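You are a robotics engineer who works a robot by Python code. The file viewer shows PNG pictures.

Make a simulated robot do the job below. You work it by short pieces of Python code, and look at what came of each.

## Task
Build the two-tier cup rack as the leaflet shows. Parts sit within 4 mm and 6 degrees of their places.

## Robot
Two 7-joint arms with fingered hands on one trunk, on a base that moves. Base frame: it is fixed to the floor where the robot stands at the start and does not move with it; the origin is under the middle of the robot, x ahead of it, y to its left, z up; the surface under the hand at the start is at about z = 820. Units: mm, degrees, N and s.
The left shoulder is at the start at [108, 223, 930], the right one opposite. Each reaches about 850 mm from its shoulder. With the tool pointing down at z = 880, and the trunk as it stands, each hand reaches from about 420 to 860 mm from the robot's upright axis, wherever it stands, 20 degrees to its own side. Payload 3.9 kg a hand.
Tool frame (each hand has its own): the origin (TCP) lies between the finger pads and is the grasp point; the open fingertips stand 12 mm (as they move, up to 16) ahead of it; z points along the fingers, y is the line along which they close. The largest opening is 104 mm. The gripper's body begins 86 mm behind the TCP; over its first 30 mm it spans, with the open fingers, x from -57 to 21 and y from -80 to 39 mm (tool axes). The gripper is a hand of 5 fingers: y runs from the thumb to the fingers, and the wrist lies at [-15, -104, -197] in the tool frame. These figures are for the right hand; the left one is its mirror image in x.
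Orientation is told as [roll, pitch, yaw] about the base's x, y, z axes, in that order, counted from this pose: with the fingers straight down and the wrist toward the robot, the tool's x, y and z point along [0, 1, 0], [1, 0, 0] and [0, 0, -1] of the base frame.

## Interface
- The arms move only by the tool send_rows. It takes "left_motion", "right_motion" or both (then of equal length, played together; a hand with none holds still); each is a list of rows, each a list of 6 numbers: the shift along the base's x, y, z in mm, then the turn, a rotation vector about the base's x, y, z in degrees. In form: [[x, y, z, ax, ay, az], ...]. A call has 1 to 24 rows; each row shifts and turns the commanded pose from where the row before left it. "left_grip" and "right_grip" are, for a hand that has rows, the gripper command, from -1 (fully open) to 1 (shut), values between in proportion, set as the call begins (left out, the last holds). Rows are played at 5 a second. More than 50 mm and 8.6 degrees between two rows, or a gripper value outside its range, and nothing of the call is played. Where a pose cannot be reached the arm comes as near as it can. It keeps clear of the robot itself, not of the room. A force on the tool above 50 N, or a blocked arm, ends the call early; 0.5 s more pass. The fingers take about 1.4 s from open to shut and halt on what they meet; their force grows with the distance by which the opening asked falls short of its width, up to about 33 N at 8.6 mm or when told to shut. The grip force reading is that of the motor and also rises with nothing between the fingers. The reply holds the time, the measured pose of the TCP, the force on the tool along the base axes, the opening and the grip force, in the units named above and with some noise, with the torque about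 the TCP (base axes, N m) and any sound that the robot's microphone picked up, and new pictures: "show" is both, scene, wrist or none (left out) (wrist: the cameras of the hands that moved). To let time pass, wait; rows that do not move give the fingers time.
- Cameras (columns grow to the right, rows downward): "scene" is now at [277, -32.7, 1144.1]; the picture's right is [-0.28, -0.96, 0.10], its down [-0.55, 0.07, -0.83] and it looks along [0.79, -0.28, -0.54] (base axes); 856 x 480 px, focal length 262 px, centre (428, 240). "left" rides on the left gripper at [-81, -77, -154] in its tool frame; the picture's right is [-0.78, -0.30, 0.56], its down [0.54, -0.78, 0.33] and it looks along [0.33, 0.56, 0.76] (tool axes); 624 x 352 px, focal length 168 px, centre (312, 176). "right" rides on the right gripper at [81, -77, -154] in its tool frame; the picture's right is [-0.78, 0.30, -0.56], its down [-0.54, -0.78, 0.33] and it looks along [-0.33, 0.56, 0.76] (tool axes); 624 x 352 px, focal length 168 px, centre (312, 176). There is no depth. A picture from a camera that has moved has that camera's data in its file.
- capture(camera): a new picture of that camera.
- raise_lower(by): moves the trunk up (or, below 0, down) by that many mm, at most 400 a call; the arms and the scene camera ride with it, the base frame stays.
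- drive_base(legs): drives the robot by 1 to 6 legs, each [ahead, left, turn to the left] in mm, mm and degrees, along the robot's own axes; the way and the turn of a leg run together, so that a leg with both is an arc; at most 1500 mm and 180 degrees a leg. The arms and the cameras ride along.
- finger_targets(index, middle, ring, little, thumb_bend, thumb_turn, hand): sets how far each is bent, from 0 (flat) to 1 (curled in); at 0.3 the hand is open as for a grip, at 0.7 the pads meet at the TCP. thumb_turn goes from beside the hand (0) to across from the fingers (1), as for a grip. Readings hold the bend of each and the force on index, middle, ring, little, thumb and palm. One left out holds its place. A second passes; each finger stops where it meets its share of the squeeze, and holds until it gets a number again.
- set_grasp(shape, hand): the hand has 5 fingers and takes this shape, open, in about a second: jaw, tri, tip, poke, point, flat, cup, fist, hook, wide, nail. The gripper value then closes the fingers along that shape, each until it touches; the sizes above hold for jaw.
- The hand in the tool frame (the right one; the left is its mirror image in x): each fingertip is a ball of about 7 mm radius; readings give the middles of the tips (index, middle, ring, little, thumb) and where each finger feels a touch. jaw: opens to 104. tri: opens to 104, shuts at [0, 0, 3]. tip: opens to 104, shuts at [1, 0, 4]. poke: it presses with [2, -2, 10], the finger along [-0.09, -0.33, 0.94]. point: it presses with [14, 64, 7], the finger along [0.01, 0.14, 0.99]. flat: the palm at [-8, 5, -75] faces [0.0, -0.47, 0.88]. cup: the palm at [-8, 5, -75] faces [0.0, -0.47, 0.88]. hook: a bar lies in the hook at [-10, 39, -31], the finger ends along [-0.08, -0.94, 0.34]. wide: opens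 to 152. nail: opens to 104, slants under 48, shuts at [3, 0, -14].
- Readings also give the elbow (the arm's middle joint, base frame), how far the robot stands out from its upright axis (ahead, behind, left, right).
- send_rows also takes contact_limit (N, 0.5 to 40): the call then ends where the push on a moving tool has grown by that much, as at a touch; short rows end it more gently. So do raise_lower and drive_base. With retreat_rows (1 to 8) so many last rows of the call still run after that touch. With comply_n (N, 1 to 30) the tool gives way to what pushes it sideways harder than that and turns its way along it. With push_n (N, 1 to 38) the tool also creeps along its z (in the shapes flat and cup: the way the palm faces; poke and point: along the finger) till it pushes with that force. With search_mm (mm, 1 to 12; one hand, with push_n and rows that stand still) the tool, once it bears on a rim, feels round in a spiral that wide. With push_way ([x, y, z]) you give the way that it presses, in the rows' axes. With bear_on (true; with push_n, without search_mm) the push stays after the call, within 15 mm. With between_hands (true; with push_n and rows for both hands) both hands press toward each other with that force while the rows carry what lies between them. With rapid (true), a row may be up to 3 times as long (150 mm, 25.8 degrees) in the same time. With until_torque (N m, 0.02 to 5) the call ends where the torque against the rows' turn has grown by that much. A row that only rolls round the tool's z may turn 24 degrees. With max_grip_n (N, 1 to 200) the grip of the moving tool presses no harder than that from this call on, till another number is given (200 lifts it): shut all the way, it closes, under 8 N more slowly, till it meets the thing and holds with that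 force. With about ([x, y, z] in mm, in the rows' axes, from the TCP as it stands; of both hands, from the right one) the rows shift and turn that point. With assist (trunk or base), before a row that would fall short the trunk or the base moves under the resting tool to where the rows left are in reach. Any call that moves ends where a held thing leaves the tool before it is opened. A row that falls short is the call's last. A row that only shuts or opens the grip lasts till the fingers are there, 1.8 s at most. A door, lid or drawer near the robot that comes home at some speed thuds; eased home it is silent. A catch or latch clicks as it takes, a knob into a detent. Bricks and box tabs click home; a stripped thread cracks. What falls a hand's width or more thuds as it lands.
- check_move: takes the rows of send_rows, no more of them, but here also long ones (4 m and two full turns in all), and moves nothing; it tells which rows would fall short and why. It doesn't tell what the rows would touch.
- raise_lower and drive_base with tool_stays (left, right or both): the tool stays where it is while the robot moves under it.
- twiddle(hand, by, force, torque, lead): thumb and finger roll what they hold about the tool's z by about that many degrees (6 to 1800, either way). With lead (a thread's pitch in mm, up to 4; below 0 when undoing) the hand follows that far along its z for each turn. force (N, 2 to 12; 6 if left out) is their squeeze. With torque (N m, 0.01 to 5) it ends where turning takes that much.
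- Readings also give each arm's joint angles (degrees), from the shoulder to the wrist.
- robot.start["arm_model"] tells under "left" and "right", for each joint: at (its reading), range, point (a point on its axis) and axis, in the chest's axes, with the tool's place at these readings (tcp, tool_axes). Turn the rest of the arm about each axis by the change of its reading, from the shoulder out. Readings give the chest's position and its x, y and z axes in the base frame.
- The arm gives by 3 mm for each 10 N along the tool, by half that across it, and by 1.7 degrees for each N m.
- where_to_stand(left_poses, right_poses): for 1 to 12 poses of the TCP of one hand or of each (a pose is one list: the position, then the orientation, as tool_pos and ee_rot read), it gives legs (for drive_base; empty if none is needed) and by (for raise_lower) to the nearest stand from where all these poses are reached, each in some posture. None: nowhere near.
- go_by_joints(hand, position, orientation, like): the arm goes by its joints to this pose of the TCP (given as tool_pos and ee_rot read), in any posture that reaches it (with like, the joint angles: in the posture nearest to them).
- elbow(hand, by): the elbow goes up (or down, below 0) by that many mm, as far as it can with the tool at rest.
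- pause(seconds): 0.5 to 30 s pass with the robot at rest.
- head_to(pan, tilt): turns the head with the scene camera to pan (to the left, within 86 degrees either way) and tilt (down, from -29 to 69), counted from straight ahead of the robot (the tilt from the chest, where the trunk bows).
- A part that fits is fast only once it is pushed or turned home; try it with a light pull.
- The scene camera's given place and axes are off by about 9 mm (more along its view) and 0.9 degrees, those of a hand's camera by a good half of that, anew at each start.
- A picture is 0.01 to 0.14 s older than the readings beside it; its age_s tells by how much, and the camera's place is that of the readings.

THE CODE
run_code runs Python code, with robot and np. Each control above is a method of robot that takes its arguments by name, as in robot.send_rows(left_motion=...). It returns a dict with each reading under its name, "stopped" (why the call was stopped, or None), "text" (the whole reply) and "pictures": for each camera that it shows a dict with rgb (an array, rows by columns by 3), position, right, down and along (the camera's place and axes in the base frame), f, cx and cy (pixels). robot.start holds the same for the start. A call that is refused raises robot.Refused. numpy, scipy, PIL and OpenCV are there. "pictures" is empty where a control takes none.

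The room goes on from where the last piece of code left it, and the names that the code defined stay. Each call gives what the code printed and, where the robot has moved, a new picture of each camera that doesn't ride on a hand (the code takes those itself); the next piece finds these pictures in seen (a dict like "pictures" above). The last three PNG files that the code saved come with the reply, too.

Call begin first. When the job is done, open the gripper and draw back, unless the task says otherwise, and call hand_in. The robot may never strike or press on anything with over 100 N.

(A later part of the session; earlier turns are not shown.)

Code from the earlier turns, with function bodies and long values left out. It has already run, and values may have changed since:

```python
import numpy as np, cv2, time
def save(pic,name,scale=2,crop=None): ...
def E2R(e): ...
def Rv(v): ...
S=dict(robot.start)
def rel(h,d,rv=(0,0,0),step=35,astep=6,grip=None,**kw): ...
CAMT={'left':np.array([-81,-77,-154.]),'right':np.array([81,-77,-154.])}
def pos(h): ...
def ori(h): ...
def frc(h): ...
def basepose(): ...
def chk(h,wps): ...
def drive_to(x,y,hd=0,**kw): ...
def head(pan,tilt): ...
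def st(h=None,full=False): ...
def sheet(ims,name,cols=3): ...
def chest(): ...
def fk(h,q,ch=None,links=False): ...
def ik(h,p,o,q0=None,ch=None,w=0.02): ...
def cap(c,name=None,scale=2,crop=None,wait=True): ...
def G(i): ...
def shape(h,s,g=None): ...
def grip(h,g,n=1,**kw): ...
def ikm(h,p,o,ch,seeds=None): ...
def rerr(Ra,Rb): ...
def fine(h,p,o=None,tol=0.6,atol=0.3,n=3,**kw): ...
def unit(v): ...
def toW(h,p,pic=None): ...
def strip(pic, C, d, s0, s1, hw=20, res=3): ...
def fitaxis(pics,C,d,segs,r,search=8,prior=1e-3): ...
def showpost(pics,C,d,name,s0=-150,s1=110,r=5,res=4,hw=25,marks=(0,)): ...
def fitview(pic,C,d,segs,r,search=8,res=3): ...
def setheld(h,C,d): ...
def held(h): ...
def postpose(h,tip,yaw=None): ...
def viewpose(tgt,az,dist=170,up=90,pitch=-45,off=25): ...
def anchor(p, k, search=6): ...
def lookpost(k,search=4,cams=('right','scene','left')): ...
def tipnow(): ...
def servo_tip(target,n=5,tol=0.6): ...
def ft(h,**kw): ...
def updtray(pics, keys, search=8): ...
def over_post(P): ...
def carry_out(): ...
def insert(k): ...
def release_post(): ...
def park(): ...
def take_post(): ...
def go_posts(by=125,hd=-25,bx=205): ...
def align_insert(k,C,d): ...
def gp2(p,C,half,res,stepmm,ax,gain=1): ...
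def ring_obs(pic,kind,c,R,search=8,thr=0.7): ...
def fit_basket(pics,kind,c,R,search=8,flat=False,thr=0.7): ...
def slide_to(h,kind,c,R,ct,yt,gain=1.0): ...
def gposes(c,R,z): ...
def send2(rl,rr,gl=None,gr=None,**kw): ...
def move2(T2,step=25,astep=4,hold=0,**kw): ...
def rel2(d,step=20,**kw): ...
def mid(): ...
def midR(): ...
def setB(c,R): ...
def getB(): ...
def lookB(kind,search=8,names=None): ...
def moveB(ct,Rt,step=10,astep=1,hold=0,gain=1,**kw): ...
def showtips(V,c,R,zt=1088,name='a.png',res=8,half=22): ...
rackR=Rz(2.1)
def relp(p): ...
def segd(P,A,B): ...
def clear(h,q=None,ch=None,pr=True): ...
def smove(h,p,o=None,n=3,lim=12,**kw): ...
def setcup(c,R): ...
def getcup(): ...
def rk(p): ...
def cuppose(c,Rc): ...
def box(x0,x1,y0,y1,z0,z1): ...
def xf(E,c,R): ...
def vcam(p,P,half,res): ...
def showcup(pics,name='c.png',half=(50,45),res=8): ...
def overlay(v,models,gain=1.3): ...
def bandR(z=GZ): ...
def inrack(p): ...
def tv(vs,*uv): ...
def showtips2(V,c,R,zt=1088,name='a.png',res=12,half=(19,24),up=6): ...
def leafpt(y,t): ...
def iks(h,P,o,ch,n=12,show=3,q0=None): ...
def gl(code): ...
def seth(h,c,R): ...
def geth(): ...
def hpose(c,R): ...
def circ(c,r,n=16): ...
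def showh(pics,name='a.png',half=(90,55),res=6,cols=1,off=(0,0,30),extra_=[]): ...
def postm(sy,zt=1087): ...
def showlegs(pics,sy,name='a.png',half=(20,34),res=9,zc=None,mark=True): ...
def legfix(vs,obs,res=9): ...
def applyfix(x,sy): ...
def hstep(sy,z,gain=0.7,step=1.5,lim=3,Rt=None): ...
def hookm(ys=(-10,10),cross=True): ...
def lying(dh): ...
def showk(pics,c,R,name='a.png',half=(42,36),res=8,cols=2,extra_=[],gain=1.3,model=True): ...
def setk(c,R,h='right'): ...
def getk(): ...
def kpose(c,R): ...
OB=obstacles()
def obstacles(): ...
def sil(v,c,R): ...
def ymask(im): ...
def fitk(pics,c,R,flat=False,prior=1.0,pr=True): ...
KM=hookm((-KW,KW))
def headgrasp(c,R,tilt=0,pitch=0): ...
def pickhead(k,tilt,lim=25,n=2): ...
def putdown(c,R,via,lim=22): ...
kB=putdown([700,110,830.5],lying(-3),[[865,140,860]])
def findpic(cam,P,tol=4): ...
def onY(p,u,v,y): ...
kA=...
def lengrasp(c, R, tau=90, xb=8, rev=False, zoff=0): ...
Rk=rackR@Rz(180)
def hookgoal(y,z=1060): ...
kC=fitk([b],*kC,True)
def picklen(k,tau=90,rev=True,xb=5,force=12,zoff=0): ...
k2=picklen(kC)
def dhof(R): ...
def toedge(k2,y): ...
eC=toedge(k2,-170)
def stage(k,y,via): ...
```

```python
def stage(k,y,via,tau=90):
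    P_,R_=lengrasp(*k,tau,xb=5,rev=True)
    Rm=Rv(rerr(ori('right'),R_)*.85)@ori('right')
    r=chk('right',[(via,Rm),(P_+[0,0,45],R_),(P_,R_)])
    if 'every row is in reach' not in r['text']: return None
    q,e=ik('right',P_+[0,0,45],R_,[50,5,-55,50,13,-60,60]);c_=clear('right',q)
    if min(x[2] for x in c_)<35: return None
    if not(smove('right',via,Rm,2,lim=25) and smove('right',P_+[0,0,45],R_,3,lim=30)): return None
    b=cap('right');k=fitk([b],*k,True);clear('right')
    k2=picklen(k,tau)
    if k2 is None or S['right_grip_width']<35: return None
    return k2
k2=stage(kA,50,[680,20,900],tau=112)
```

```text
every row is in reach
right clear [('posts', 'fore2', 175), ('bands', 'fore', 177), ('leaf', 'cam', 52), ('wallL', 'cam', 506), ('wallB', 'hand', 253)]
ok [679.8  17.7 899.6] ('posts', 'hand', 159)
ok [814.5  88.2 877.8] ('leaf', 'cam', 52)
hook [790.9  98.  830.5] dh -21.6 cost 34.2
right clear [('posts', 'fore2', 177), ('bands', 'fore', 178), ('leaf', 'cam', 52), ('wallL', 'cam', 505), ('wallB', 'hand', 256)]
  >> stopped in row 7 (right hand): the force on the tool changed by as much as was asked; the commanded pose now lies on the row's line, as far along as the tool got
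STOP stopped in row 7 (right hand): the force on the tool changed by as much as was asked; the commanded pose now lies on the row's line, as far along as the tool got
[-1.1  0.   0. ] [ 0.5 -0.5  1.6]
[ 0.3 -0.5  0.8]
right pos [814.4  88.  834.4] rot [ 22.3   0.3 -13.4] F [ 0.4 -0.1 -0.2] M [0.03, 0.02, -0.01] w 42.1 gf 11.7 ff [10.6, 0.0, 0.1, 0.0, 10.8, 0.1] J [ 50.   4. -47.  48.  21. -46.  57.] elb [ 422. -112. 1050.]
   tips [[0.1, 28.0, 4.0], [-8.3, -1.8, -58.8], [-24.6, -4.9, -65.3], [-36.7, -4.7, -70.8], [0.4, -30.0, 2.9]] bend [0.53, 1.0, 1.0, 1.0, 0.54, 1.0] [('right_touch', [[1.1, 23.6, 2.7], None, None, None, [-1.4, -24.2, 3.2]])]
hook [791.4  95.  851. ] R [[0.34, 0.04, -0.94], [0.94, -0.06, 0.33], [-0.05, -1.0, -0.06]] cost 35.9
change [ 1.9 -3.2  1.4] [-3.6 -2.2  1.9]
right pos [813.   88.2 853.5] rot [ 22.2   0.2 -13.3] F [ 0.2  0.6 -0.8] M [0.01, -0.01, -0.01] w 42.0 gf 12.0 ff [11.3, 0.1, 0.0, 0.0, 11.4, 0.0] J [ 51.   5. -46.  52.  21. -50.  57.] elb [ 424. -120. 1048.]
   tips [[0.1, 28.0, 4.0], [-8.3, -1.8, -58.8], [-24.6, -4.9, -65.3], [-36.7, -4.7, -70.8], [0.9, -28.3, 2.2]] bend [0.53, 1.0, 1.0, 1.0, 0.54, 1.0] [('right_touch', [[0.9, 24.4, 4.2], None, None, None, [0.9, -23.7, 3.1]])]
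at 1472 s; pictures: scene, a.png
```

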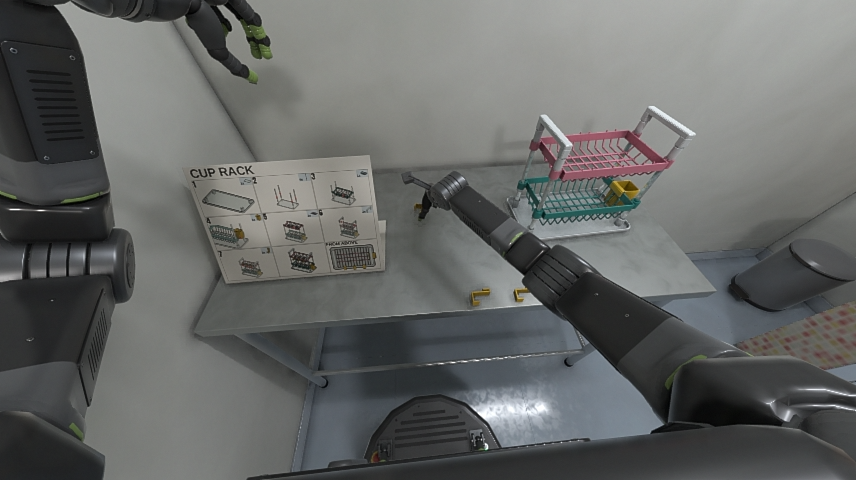

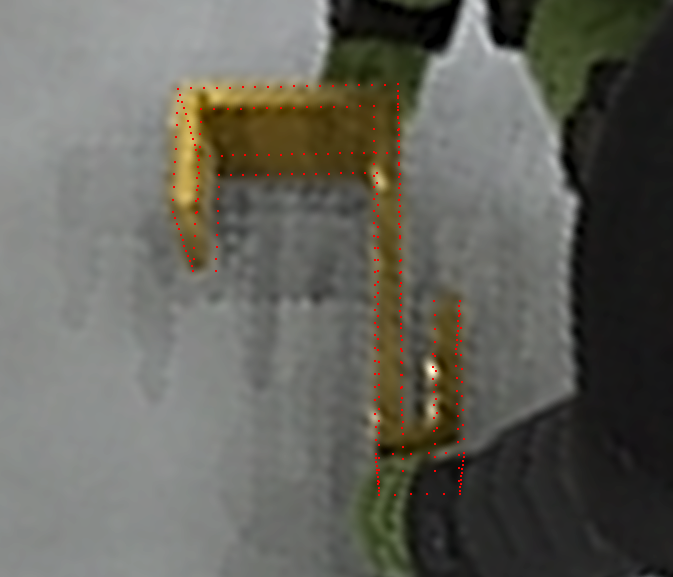

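```python
c1,R1=getk();dk=k2[0]-c1
smove('right',[760,50,865],None,1,lim=25,step=20)
k2=(getk()[0]+dk,k2[1])
eA=toedge(k2,50)
st();clear('right')
```

```text
ok [758.9  49.2 864.7] ('leaf', 'cam', 107)
every row is in reach
ok [644.   62.5 875.2] ('posts', 'fore2', 125)
ok [527.9  74.2 857. ] ('leaf', 'hand', 128)
  >> stopped in row 12 (right hand): the force on the tool changed by as much as was asked; the commanded pose now lies on the row's line, as far along as the tool got
STOP stopped in row 12 (right hand): the force on the tool changed by as much as was asked; the commanded pose now lies on the row's line, as far along as the tool got
right pos [526.8  75.  832.4] rot [22.3  0.2 94.3] F [0.  0.9 1.1] M [0.04, -0.01, -0.02] w 42.3 gf 11.7 ff [12.1, 0.1, 0.0, 0.0, 11.7, 0.0] J [ 45.  22. -59.  76.  90. -81. -49.] elb [ 387. -215. 1032.]
hook [528.6  52.1 830.5] dh 89.5 cost 44.5
left pos [ 697.3  329.7 1298.1] rot [  0.  -24.9 -14.9] F [-0.3 -0.8  0.7] M [0.01, -0.01, 0.02] w 30.8 gf 0.0 ff [0.1, 0.0, 0.1, 0.0, 0.0, 0.0] J [ 72.  34. -22. 106.  48. -95.  22.] elb [ 432.  517. 1178.]
right pos [526.4  73.2 874.9] rot [22.3  0.2 94.3] F [-0.4 -0.1  0. ] M [-0.01, 0.01, 0.02] w 68.1 gf 0.1 ff [0.1, 0.0, 0.1, 0.1, 0.0, 0.0] J [ 47.  24. -57.  81.  91. -84. -43.] elb [ 394. -223. 1046.]
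right clear [('posts', 'fore2', 158), ('bands', 'fore2', 158), ('leaf', 'hand', 135), ('wallL', 'hand', 550), ('wallB', 'fore2', 417)]
at 1489 s; pictures: scene, a.png
```

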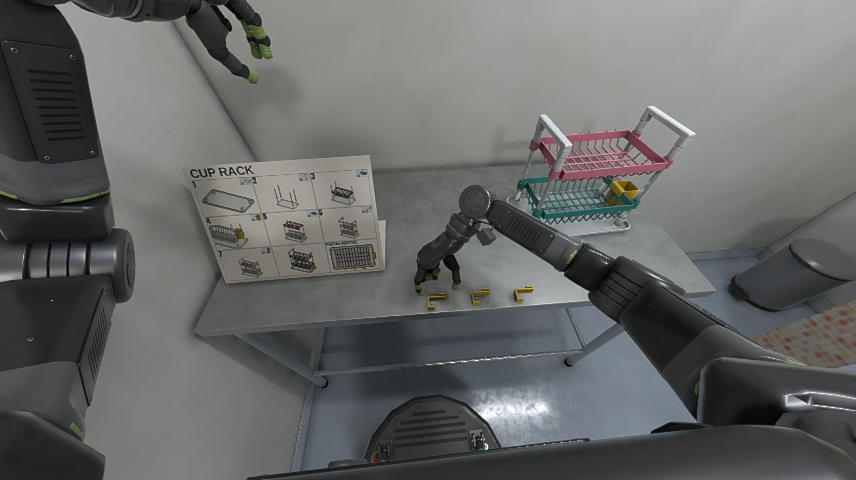

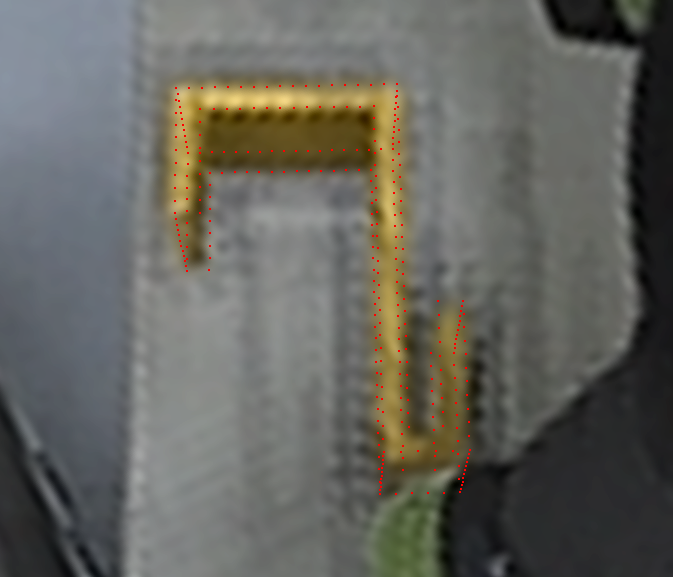

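```python
smove('right',[580,0,980],[0,0,20],3,lim=30)
smove('left',[720,230,1260],[0,-25,-15],2,lim=30)
drive_to(20,70,0);print(chest());head(-20,45)
st()
TAU=42
PE,RE=lengrasp(*eC,TAU,xb=6);print(PE,RE.round(2))
Rm=Rv(rerr(ori('right'),RE)*.5)@ori('right')
wp=[([520,-120,970],Rm),(PE+[-10,0,90],RE),(PE+[0,0,30],RE),(PE,RE)]
chk('right',wp)
q=np.array(S['right_joint angles'])
for p_,o_ in wp:
    q,e=ik('right',np.array(p_,float),o_,q);print(q.round(0),round(e,1),np.array(fk('right',q,None,True)[2])[[3,5]].round(0).tolist())
```

```text
ok [579.1   2.3 981.5] ('posts', 'hand', 208)
ok [ 718.7  230.  1260.9] ('wallL', 'fore', 136)
base [22.7 74.7  0.1]
(array([  -2.5,   73. , 1248.4]), array([[ 1., -0.,  0.],
       [ 0.,  1., -0.],
       [-0.,  0.,  1.]]))
left pos [ 591.5  189.3 1260.9] rot [  0.1 -24.9 -14.6] F [-0.2  0.   0.1] M [0.01, -0.01, -0.01] w 30.8 gf 0.1 ff [0.0, 0.0, 0.0, 0.0, 0.1, 0.0] J [ 71.  23. -32. 105.  36. -92.  30.] elb [ 326.  415. 1164.]
right pos [451.6 -43.1 981. ] rot [ 0.   0.  20.2] F [-0.1 -0.7  0.5] M [-0.02, 0.03, -0.01] w 68.1 gf 0.0 ff [0.0, 0.0, 0.0, 0.0, 0.1, 0.1] J [ 45.  40. -51. 124.  38. -86.  42.] elb [ 229. -345. 1073.]
[ 522.3 -144.3  832.3] [[ 0.7  0.1  0.7]
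 [ 0.1 -1.   0.1]
 [ 0.7  0.  -0.7]]
every row is in reach
[ 25.  38. -36. 121.   5. -81.  83.] 0.0 [[164.0, -339.0, 1014.0], [353.0, -127.0, 1119.0]]
[ 14.  19. -34. 113. -32. -94. 128.] 0.0 [[126.0, -244.0, 948.0], [345.0, -58.0, 1043.0]]
[ 12.  18. -36. 103. -34. -86. 136.] 0.0 [[116.0, -241.0, 944.0], [355.0, -58.0, 983.0]]
[ 11.  18. -37.  98. -35. -82. 140.] 0.0 [[111.0, -238.0, 942.0], [355.0, -58.0, 953.0]]
at 1499 s; pictures: scene
```

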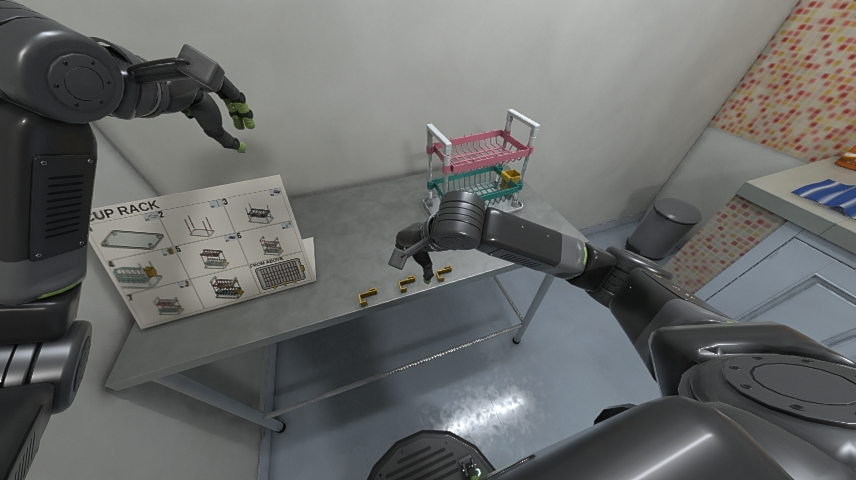

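```python
ok=smove('right',wp[0][0],wp[0][1],2,lim=30,astep=5) and smove('right',wp[1][0],RE,2,lim=30,astep=5) and smove('right',PE+[0,0,36],RE,1,lim=30,step=12)
smove('left',[600,20,1020],[0,-10,-60],3,lim=30)
b=cap('right','r.png');a=cap('left','l.png',wait=False);s=cap('scene',wait=False)
print(eC[0]);eC=fitk([b,a],*eC,True);showk([b,a],*eC);st('right',True)
```

```text
ok [ 518.5 -119.1  967.4] ('bands', 'hand', 203)
ok [ 513.7 -143.3  922.9] ('bands', 'hand', 246)
ok [ 521.3 -144.8  867.7] ('bands', 'hand', 233)
ok [ 600.2   24.  1018.9] ('leaf', 'hand', 184)
[ 525.9 -166.8  830.5]
hook [ 524.9 -170.5  830.5] dh 87.6 cost 112.9
right pos [ 522.4 -145.   866.6] rot [ 47.9   0.  -83.6] F [-0.4 -1.4 -0.7] M [0.03, 0.0, -0.01] w 68.1 gf 0.0 ff [0.1, 0.0, 0.0, 0.1, 0.1, 0.0] J [ 12.  18. -35. 104. -34. -87. 134.] elb [ 114. -240.  943.]
   tips [[0.4, 40.9, 3.9], [-8.3, -4.4, -47.1], [-25.5, -6.4, -55.8], [-35.5, -7.5, -62.0], [0.8, -41.8, 2.9]] bend [0.44, 0.93, 0.95, 0.96, 0.44, 1.0] []
at 1511 s; pictures: scene, r.png, l.png, a.png
```

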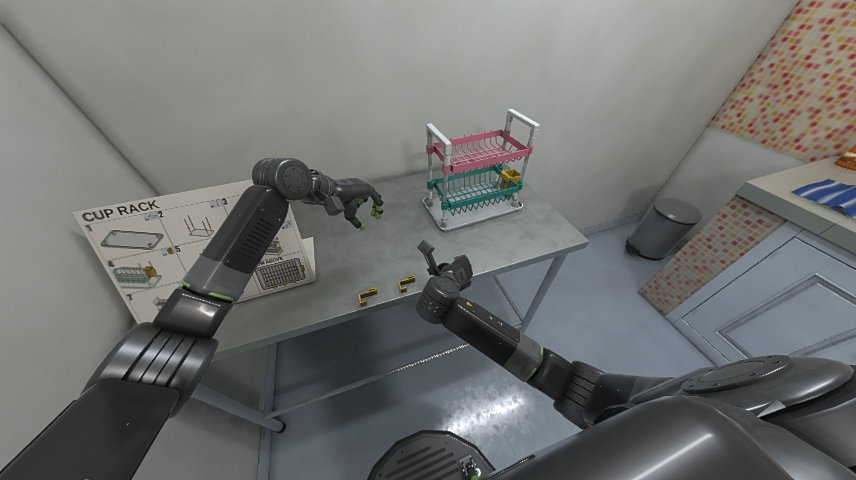

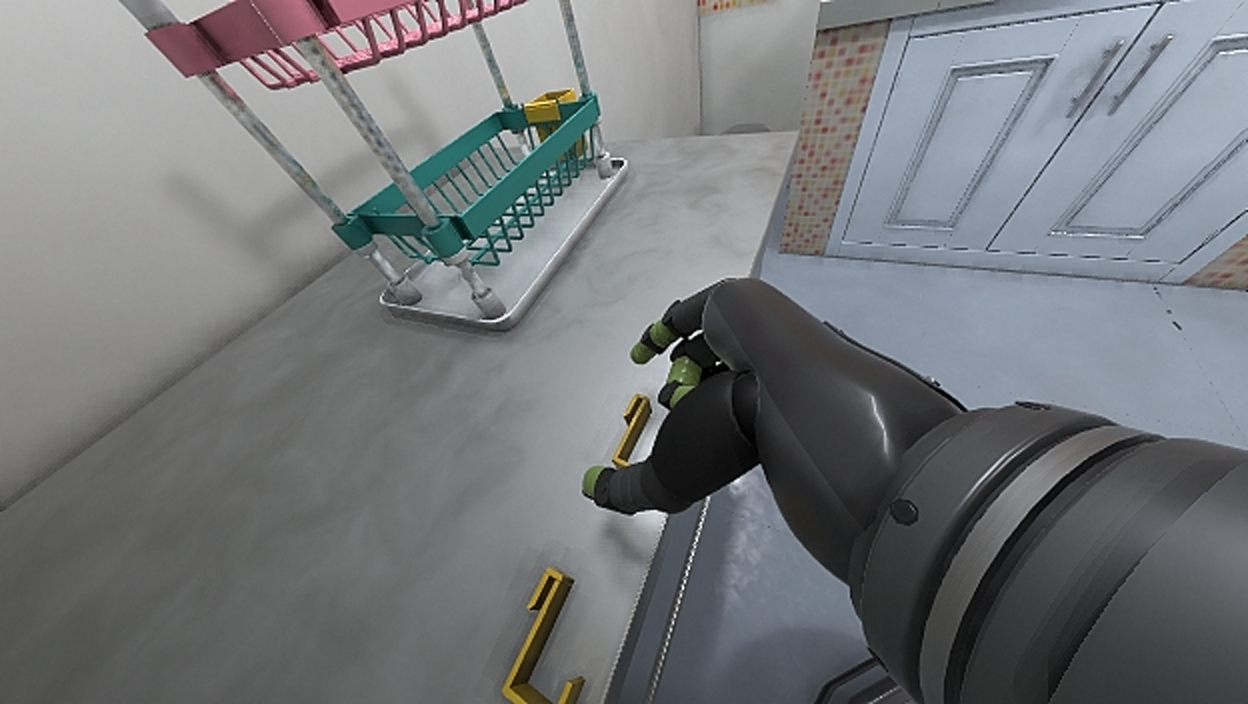

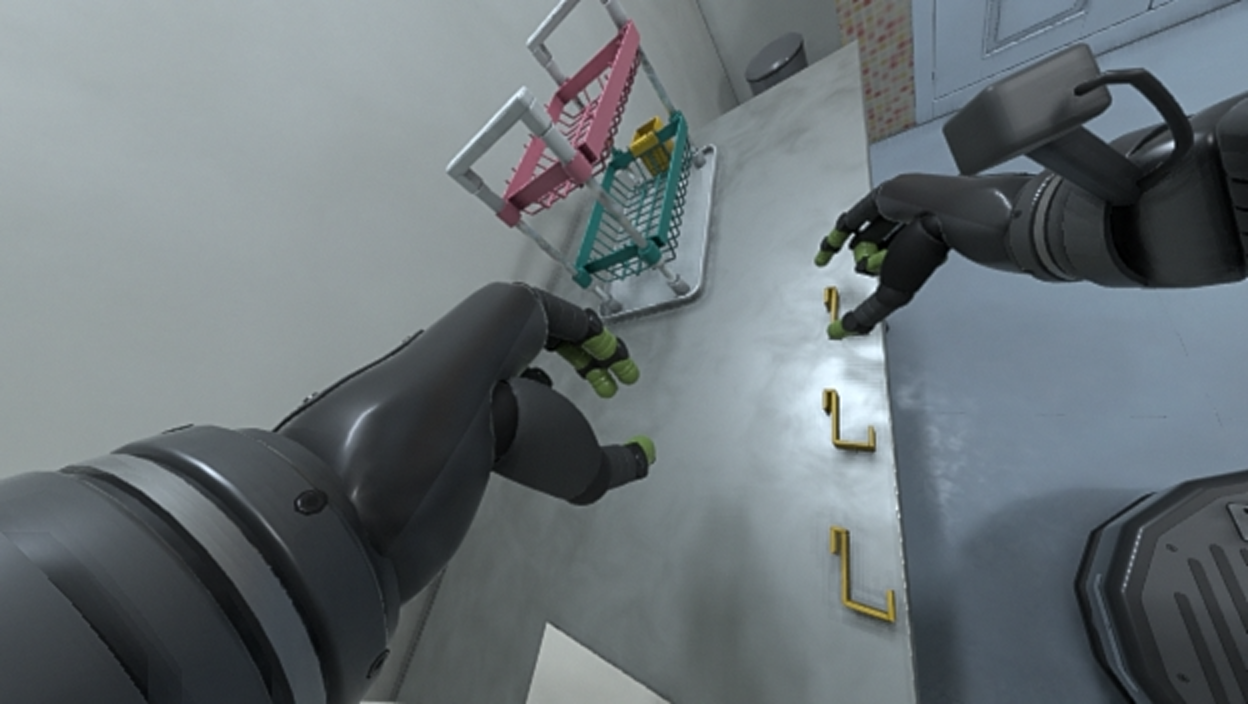

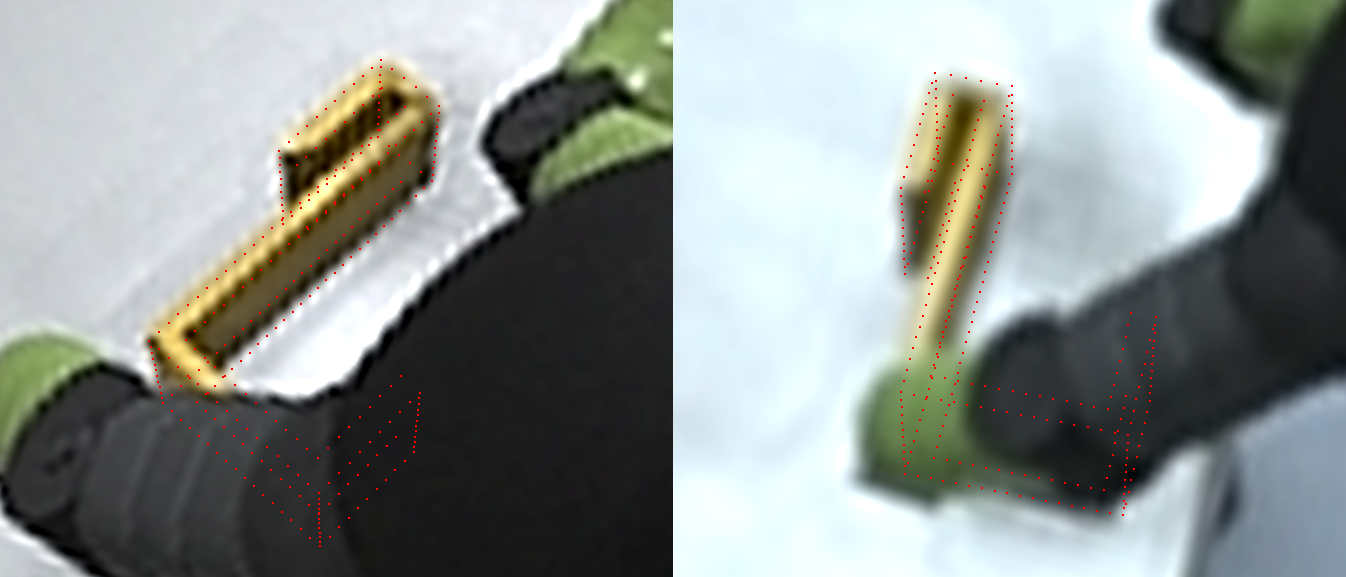

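```python
def pickside(k,tau=TAU,xb=6,force=12):
    P_,R_=lengrasp(*k,tau,xb=xb)
    d_=P_-pos('right');r=rel('right',[d_[0]*.8,d_[1]*.8,d_[2]+12],rerr(ori('right'),R_)*.8,step=4,contact_limit=2)
    if r['stopped']: st('right',True);return None
    d_=P_-pos('right');r=rel('right',[d_[0]*.6,d_[1]*.6,d_[2]-4],step=2,contact_limit=2);print(pos('right')-P_,frc('right'));st('right',True)
    if pos('right')[2]-P_[2]>3.5: return None
    rel('right',[(P_[0]-pos('right')[0])*.5,(P_[1]-pos('right')[1])*.5,1.8]);print(pos('right')-P_)
    grip('right',1,7,max_grip_n=force);st('right',True)
    setk(*k);rel('right',[4,0,20],step=6)
    b=cap('right');a=cap('left',wait=False);k2=fitk([b,a],*getk(),prior=2);print('change',k2[0]-getk()[0],rerr(getk()[1],k2[1]));showk([b,a],*k2);st('right',True);return k2
eC=(np.array([525.2,-169.5,830.5]),eC[1])
k2=pickside(eC)
```

```text
>> stopped in row 9 (right hand): the force on the tool changed by as much as was asked; the commanded pose now lies on the row's line, as far along as the tool got
STOP stopped in row 9 (right hand): the force on the tool changed by as much as was asked; the commanded pose now lies on the row's line, as far along as the tool got
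[-2.3  1.  -1.9] [ 0.2 -0.3  0.9]
right pos [ 519.  -146.1  830.4] rot [ 48.    0.3 -83.1] F [ 0.2 -0.3  0.9] M [-0.02, -0.04, 0.01] w 68.1 gf 0.1 ff [1.3, 0.0, 0.1, 0.0, 0.0, 0.1] J [ 10.  18. -36.  99. -36. -81. 139.] elb [ 106. -237.  939.]
   tips [[1.3, 40.5, 3.9], [-8.3, -4.4, -47.1], [-25.5, -6.4, -55.8], [-35.5, -7.5, -62.0], [0.8, -41.8, 2.9]] bend [0.44, 0.93, 0.95, 0.96, 0.44, 1.0] [('right_touch', [[-5.7, 43.6, 10.4], None, None, None, None])]
[ 0.8  1.1 -0.6]
right pos [ 522.3 -145.9  831.8] rot [ 48.1   0.4 -83.1] F [-0.8  0.5 -0.7] M [0.0, -0.03, 0.01] w 43.6 gf 12.3 ff [11.7, 0.1, 0.0, 0.0, 11.7, 0.0] J [ 10.  18. -36.  99. -35. -81. 139.] elb [ 104. -242.  942.]
   tips [[-0.3, 27.8, 3.7], [-8.0, -1.9, -59.0], [-24.6, -5.4, -64.2], [-37.4, -5.9, -70.0], [-0.4, -30.4, 2.8]] bend [0.54, 1.0, 1.0, 1.0, 0.54, 1.0] [('right_touch', [[1.3, 22.4, 4.0], None, None, None, [-0.6, -25.9, 1.3]])]
hook [ 528.2 -170.6  850.8] R [[-0.98, 0.17, -0.07], [0.06, -0.08, -1.0], [-0.18, -0.98, 0.07]] cost 66.0
change [-0.3  0.4  0.2] [ -4.4 -10.1  -1.4]
right pos [ 525.5 -147.5  851.9] rot [ 48.1   0.4 -83.1] F [ 0.3 -0.2  0.3] M [-0.01, 0.02, 0.0] w 43.6 gf 11.5 ff [11.6, 0.1, 0.0, 0.0, 11.6, 0.0] J [ 11.  18. -35. 102. -34. -84. 136.] elb [ 111. -241.  944.]
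   tips [[-0.3, 27.8, 3.7], [-8.0, -1.9, -59.0], [-26.1, -5.2, -65.1], [-37.4, -5.9, -70.0], [-0.4, -30.4, 2.8]] bend [0.54, 1.0, 1.0, 1.0, 0.54, 1.0] [('right_touch', [[1.4, 22.3, 3.9], None, None, None, [-0.1, -26.4, 2.2]])]
at 1521 s; pictures: scene, a.png
```

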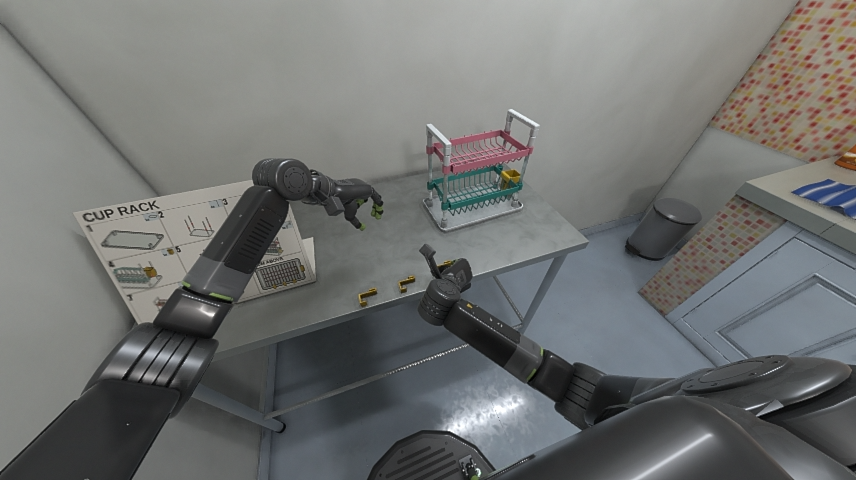

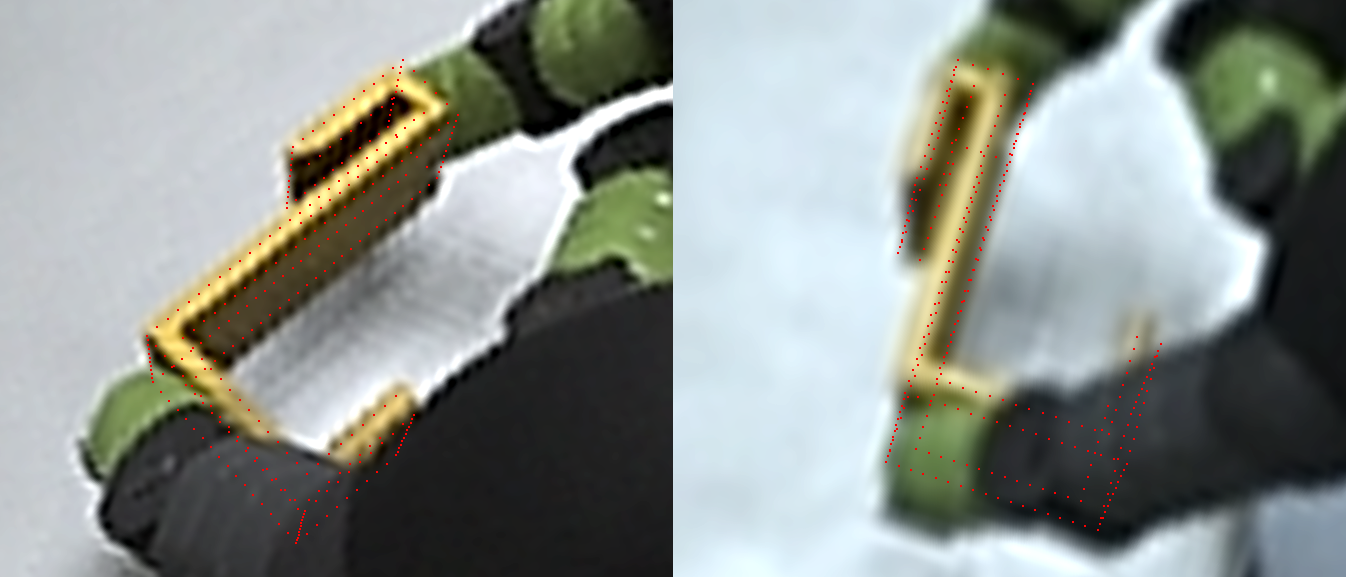

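```python
def carry_to_rack(yk):
    Pf,Rf=kpose(hookgoal(yk,1085),Rk)
    by_=basepose()[1];Pn=np.array([520,by_-210,1060.])
    Rm=Rv(rerr(ori('right'),Rf)*.5)@ori('right');Pm=(pos('right')+Pn)/2+[15,0,0]
    r=chk('right',[(pos('right')+[10,0,40],ori('right')),(Pm,Rm),(Pn,Rf)])
    if 'every row is in reach' not in r['text']: return False
    smove('left',[600,by_+60,1270],[0,-40,-15],2,lim=30)
    ok=smove('right',pos('right')+[10,0,40],None,1,lim=30) and smove('right',Pm,Rm,2,lim=30,astep=5) and smove('right',Pn,Rf,2,lim=30,astep=5)
    if not ok: return False
    drive_to(30,Pf[1]+205,0);drive_to(95,Pf[1]+205,0);head(-20,35);st(None,True);return True
carry_to_rack(-75)
b=cap('right','r.png');s=cap('scene',wait=False);showk([b,s],*getk())
```

```text
every row is in reach
ok [ 597.7  133.  1269.3] ('wallL', 'fore', 220)
ok [ 537.  -146.5  892.6] ('bands', 'hand', 220)
ok [ 537.4 -140.6  955.3] ('posts', 'hand', 241)
ok [ 520.7 -136.5 1060.3] ('bands', 'hand', 261)
base [  32.5 -236.3    0.3]
base [  91.9 -233.8   -0.1]
left pos [ 667.  -175.2 1268.8] rot [ -0.1 -40.1 -15.4] F [ 0.  -0.7 -0.4] M [-0.01, 0.01, -0.01] w 30.8 gf 0.1 ff [0.1, 0.0, 0.0, 0.0, 0.0, 0.1] J [ 63.  16. -33. 110.  18. -82.  32.] elb [ 395.   71. 1117.]
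   tips [[-8.0, 22.4, 4.2], [8.9, 21.7, 4.1], [24.2, -6.4, -55.3], [37.6, -7.6, -61.9], [-0.5, -22.8, 3.3]] bend [0.59, 0.58, 0.95, 0.96, 0.58, 1.0] []
right pos [ 588.6 -444.4 1059.4] rot [-39.6 -80.9  -0.4] F [-0.5 -0.5  0.7] M [0.03, 0.02, 0.0] w 42.0 gf 11.5 ff [11.4, 0.0, 0.0, 0.0, 11.6, 0.1] J [ 28.  27. -62. 103. -84. -95.  78.] elb [ 253. -586.  987.]
   tips [[-0.3, 29.0, 3.8], [-8.0, -1.9, -59.0], [-25.2, -2.8, -65.6], [-37.4, -5.9, -70.0], [-1.2, -30.4, 3.2]] bend [0.53, 1.0, 1.0, 1.0, 0.53, 1.0] [('right_touch', [[-0.4, 24.1, 5.3], None, None, None, [-1.6, -24.3, 2.1]])]
at 1538 s; pictures: scene, r.png, a.png
```

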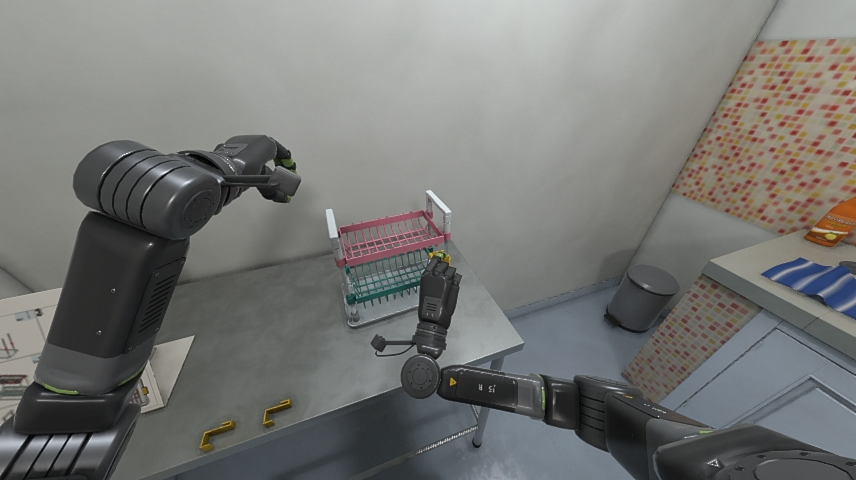

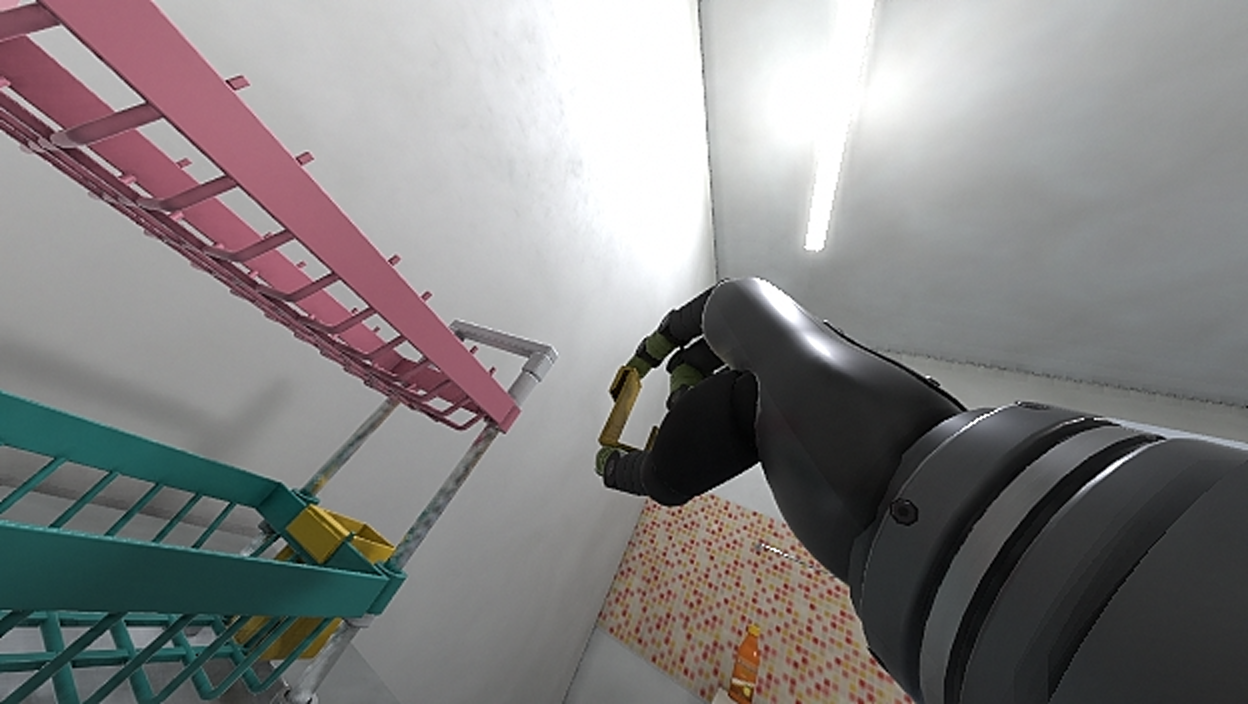

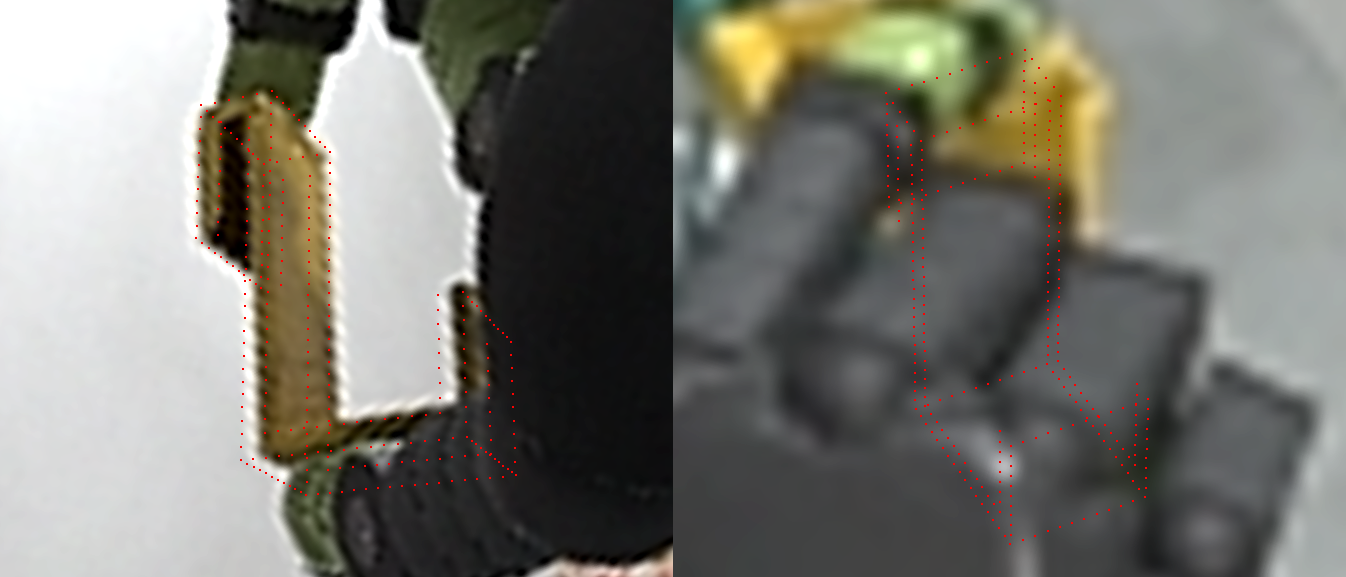

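```python
def caps(h,q=None,ch=None):
    P,R,L=fk(h,S[h+'_joint angles'] if q is None else q,ch,True);sx=1 if h=='right' else -1
    return [(L[1],L[3],62),(L[3],L[4],62),(L[4],L[5],50),(L[5],P+R@[-15*sx,-10,-95],42),(P+R@[81*sx,-77,-154],P+R@[60*sx,-85,-165],28),(P+R@[-15*sx,25,-65],P+R@[-10*sx,25,-20],32),(P+R@[0,-35,-70],P+R@[0,-25,0],18)]
def capd(A_,B_):
    t=np.linspace(0,1,7)[:,None]
    return min(segd(a0+(a1-a0)*t,b0,b1).min()-ra-rb for a0,a1,ra in A_ for b0,b1,rb in B_)
CAML=np.array([[-0.78,-0.30,0.56],[0.54,-0.78,0.33],[0.33,0.56,0.76]])
def findview(yk,show=8):
    tgt=rk([-80,yk,1066]);Pf,Rf=kpose(hookgoal(yk,1090),Rk);qr,e=ik('right',Pf,Rf);cr=caps('right',qr);out=[]
    obs=np.r_[OB['posts'],OB['bands']]
    for cx_ in(-190,-160,-130):
        for cy_ in(-90,-60):
            for cz in(1200,1235):
                for pit in(-15,-30,-45):
                    for yw in(-15,10,30):
                        Rl=E2R([0,pit,yw]);cam=rk([cx_,yk+cy_,cz]);Pl=cam-Rl@CAMT['left']
                        d=CAML@(Rl.T@(tgt-cam));u=312+168*d[0]/d[2];v=176+168*d[1]/d[2]
                        if d[2]<0 or not(v<325 and u<590 and (u>350 or v<130)): continue
                        ql,e=ik('left',Pl,Rl,[63,16,-45,80,18,-82,32],w=0.005)
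                        if e>1 or ql[3]<25: continue
                        cl=caps('left',ql);m1=capd(cl,cr);m2=min(segd(obs,a_,b_).min()-r_ for a_,b_,r_ in cl)
                        if min(m1,m2)>15: out.append((round(np.linalg.norm(tgt-cam)),cx_,cy_,cz,pit,yw,int(u),int(v),int(m1),int(m2),ql.round(0).astype(int).tolist()))
    out.sort()
    for o in out[:show]: print(o)
findview(-75,14)
```

```text
(210, -190, -60, 1235, -45, 10, 413, 311, 36, 89, [85, -21, -81, 49, -2, -80, 83])
at 1538 s; pictures: none, as the robot has not moved
```

```python
drive_to(105,-275,0)
Pf,Rf=kpose(hookgoal(-75,1088)+rackR@[-22,0,0],Rk)
chk('right',[(Pf,Rf),kpose(hookgoal(-75,1088),Rk),kpose(hookgoal(-75,1058),Rk)])
smove('right',Pf,Rf,2,lim=10,step=15);st('right')
def findview(yk,show=8,CX=(-190,-160,-130),CY=(-70,-40,-10),CZ=(1200,1225)):
    tgt=rk([-80,yk,1066]);Pf,Rf=kpose(hookgoal(yk,1090),Rk);qr,e=ik('right',Pf,Rf);cr=caps('right',qr);out=[]
    obs=np.r_[OB['posts'],OB['bands']]
    for cx_ in CX:
        for cy_ in CY:
            for cz in CZ:
                for pit in(-20,-32,-45):
                    for yw in(-15,0,15):
                        Rl=E2R([0,pit,yw]);cam=rk([cx_,yk+cy_,cz]);Pl=cam-Rl@CAMT['left']
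                        d=CAML@(Rl.T@(tgt-cam));u=312+168*d[0]/d[2];v=176+168*d[1]/d[2]
                        if d[2]<0 or not(v<325 and u<590 and (u>355 or v<130)): continue
                        ql,e=ik('left',Pl,Rl,[63,16,-45,80,18,-82,32],w=0.005)
                        if e>1 or ql[3]<25 or ql[1]<-17: continue
                        cl=caps('left',ql);m1=capd(cl,cr);m2=min(segd(obs,a_,b_).min()-r_ for a_,b_,r_ in cl)
                        if min(m1,m2)>15: out.append((round(np.linalg.norm(tgt-cam)),cx_,cy_,cz,pit,yw,int(u),int(v),int(m1),int(m2),ql.round(0).astype(int).tolist()))
    out.sort()
    for o in out[:show]: print(o)
findview(-75,14)
```

```text
base [ 104.1 -275.8    0. ]
every row is in reach
ok [ 677.8 -442.3 1067.1] ('bands', 'hand', 69)
right pos [ 677.8 -442.3 1067.1] rot [-39.7 -81.1  -0.4] F [-0.3  0.8  0.7] M [-0.0, -0.02, 0.01] w 40.9 gf 11.7 ff [11.3, 0.1, 0.0, 0.0, 11.4, 0.0] J [ 36.  15. -60.  85. -82. -90.  81.] elb [ 312. -564.  993.]
(143, -130, -10, 1200, -32, 0, 451, 310, 45, 63, [73, -9, -62, 55, -1, -65, 63])
(143, -130, -10, 1200, -32, 15, 475, 300, 42, 48, [73, -9, -64, 59, -6, -83, 72])
(143, -130, -10, 1200, -20, -15, 402, 268, 30, 37, [74, -14, -53, 43, 17, -55, 38])
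(143, -130, -10, 1200, -20, 0, 416, 254, 32, 36, [75, -10, -64, 53, 13, -70, 59])
(143, -130, -10, 1200, -20, 15, 435, 244, 31, 15, [76, -9, -69, 58, 10, -86, 73])
(149, -130, -40, 1200, -32, 15, 415, 302, 28, 48, [75, -15, -67, 51, -5, -81, 75])
(156, -160, -10, 1200, -45, 15, 501, 314, 48, 64, [70, -7, -66, 69, -20, -85, 74])
(156, -160, -10, 1200, -32, -15, 397, 279, 23, 55, [71, -8, -59, 58, 6, -55, 51])
(156, -160, -10, 1200, -32, 0, 420, 261, 30, 43, [70, -7, -62, 65, -2, -72, 63])
(156, -160, -10, 1200, -32, 15, 451, 248, 31, 28, [71, -7, -67, 69, -5, -89, 73])
(161, -160, -40, 1200, -45, 15, 439, 315, 34, 64, [72, -12, -69, 62, -18, -85, 77])
(161, -160, -40, 1200, -32, -15, 365, 304, 16, 37, [74, -14, -61, 50, 6, -52, 53])
(167, -130, -10, 1225, -32, 15, 487, 318, 61, 65, [75, -10, -63, 60, -5, -84, 70])
(167, -130, -10, 1225, -20, -15, 414, 278, 39, 57, [80, -12, -62, 43, 26, -56, 42])
at 1542 s; pictures: scene
```

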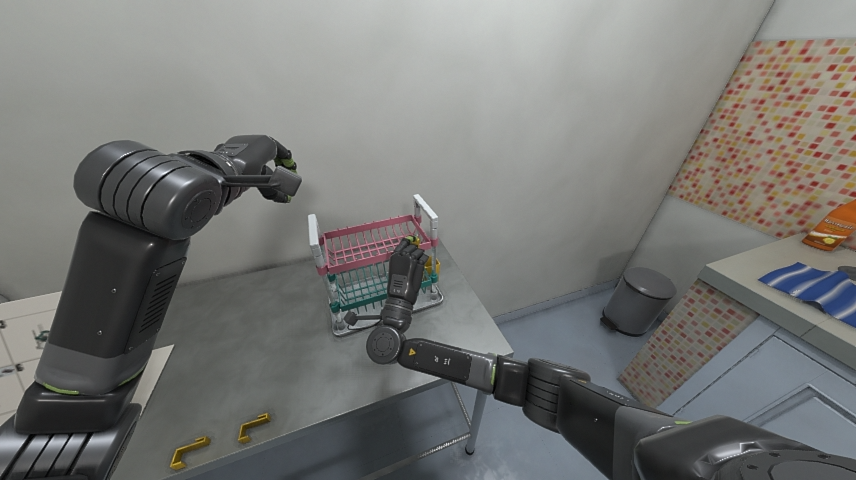

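```python
def goview(yk,cx_,cy_,cz,pit,yw):
    Rl=E2R([0,pit,yw]);Pl=rk([cx_,yk+cy_,cz])-Rl@CAMT['left']
    smove('left',Pl+[0,0,50],Rl,2,lim=20);smove('left',Pl,Rl,1,lim=15,contact_limit=3);print('hands',capd(caps('left'),caps('right')))
goview(-75,-130,-38,1207,-32,13)
def bandm(yk,z=1057):
    return xf(np.r_[box(-78,-75.2,yk-40,yk+40,z-20,z),box(-78,-75.2,yk-14.3,yk-11.5,z,z+7),box(-78,-75.2,yk+11.5,yk+14.3,z,z+7)],rk([0,0,0]),rackR)
def lookk(yk,fit=True,model=True,prior=1):
    b=cap('right');a=cap('left',wait=False);k=getk()
    if fit:
        k2=fitk([b,a],*k,prior=prior,pr=False);print('change',k2[0]-k[0],rerr(k[1],k2[1]));k=k2
    print('hook in rack',inrack(k[0]),'err',rerr(k[1],Rk))
    vs=[vcam(p,rk([-84,yk,1058]),(38,44),9) for p in (b,a)]
    sheet([overlay(v,[(xf(KM,*k),(255,0,0)),(bandm(yk),(0,255,255))] if model else [],1.25) for v in vs],'a.png',2);return k,(b,a),vs
k2,V,vs=lookk(-75);save(V[1],'l.png')
```

```text
ok [ 780.8 -367.9 1168.9] ('bands', 'cam', 123)
ok [ 776.6 -370.1 1117.1] ('bands', 'cam', 80)
hands 42.8667405903106
change [ 1.7 -2.2  2.1] [ 1.4 -0.2  7.4]
hook in rack [-101.   -80.1 1090.9] err [-1.4  0.4 -7.3]
at 1548 s; pictures: scene, a.png, l.png
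```

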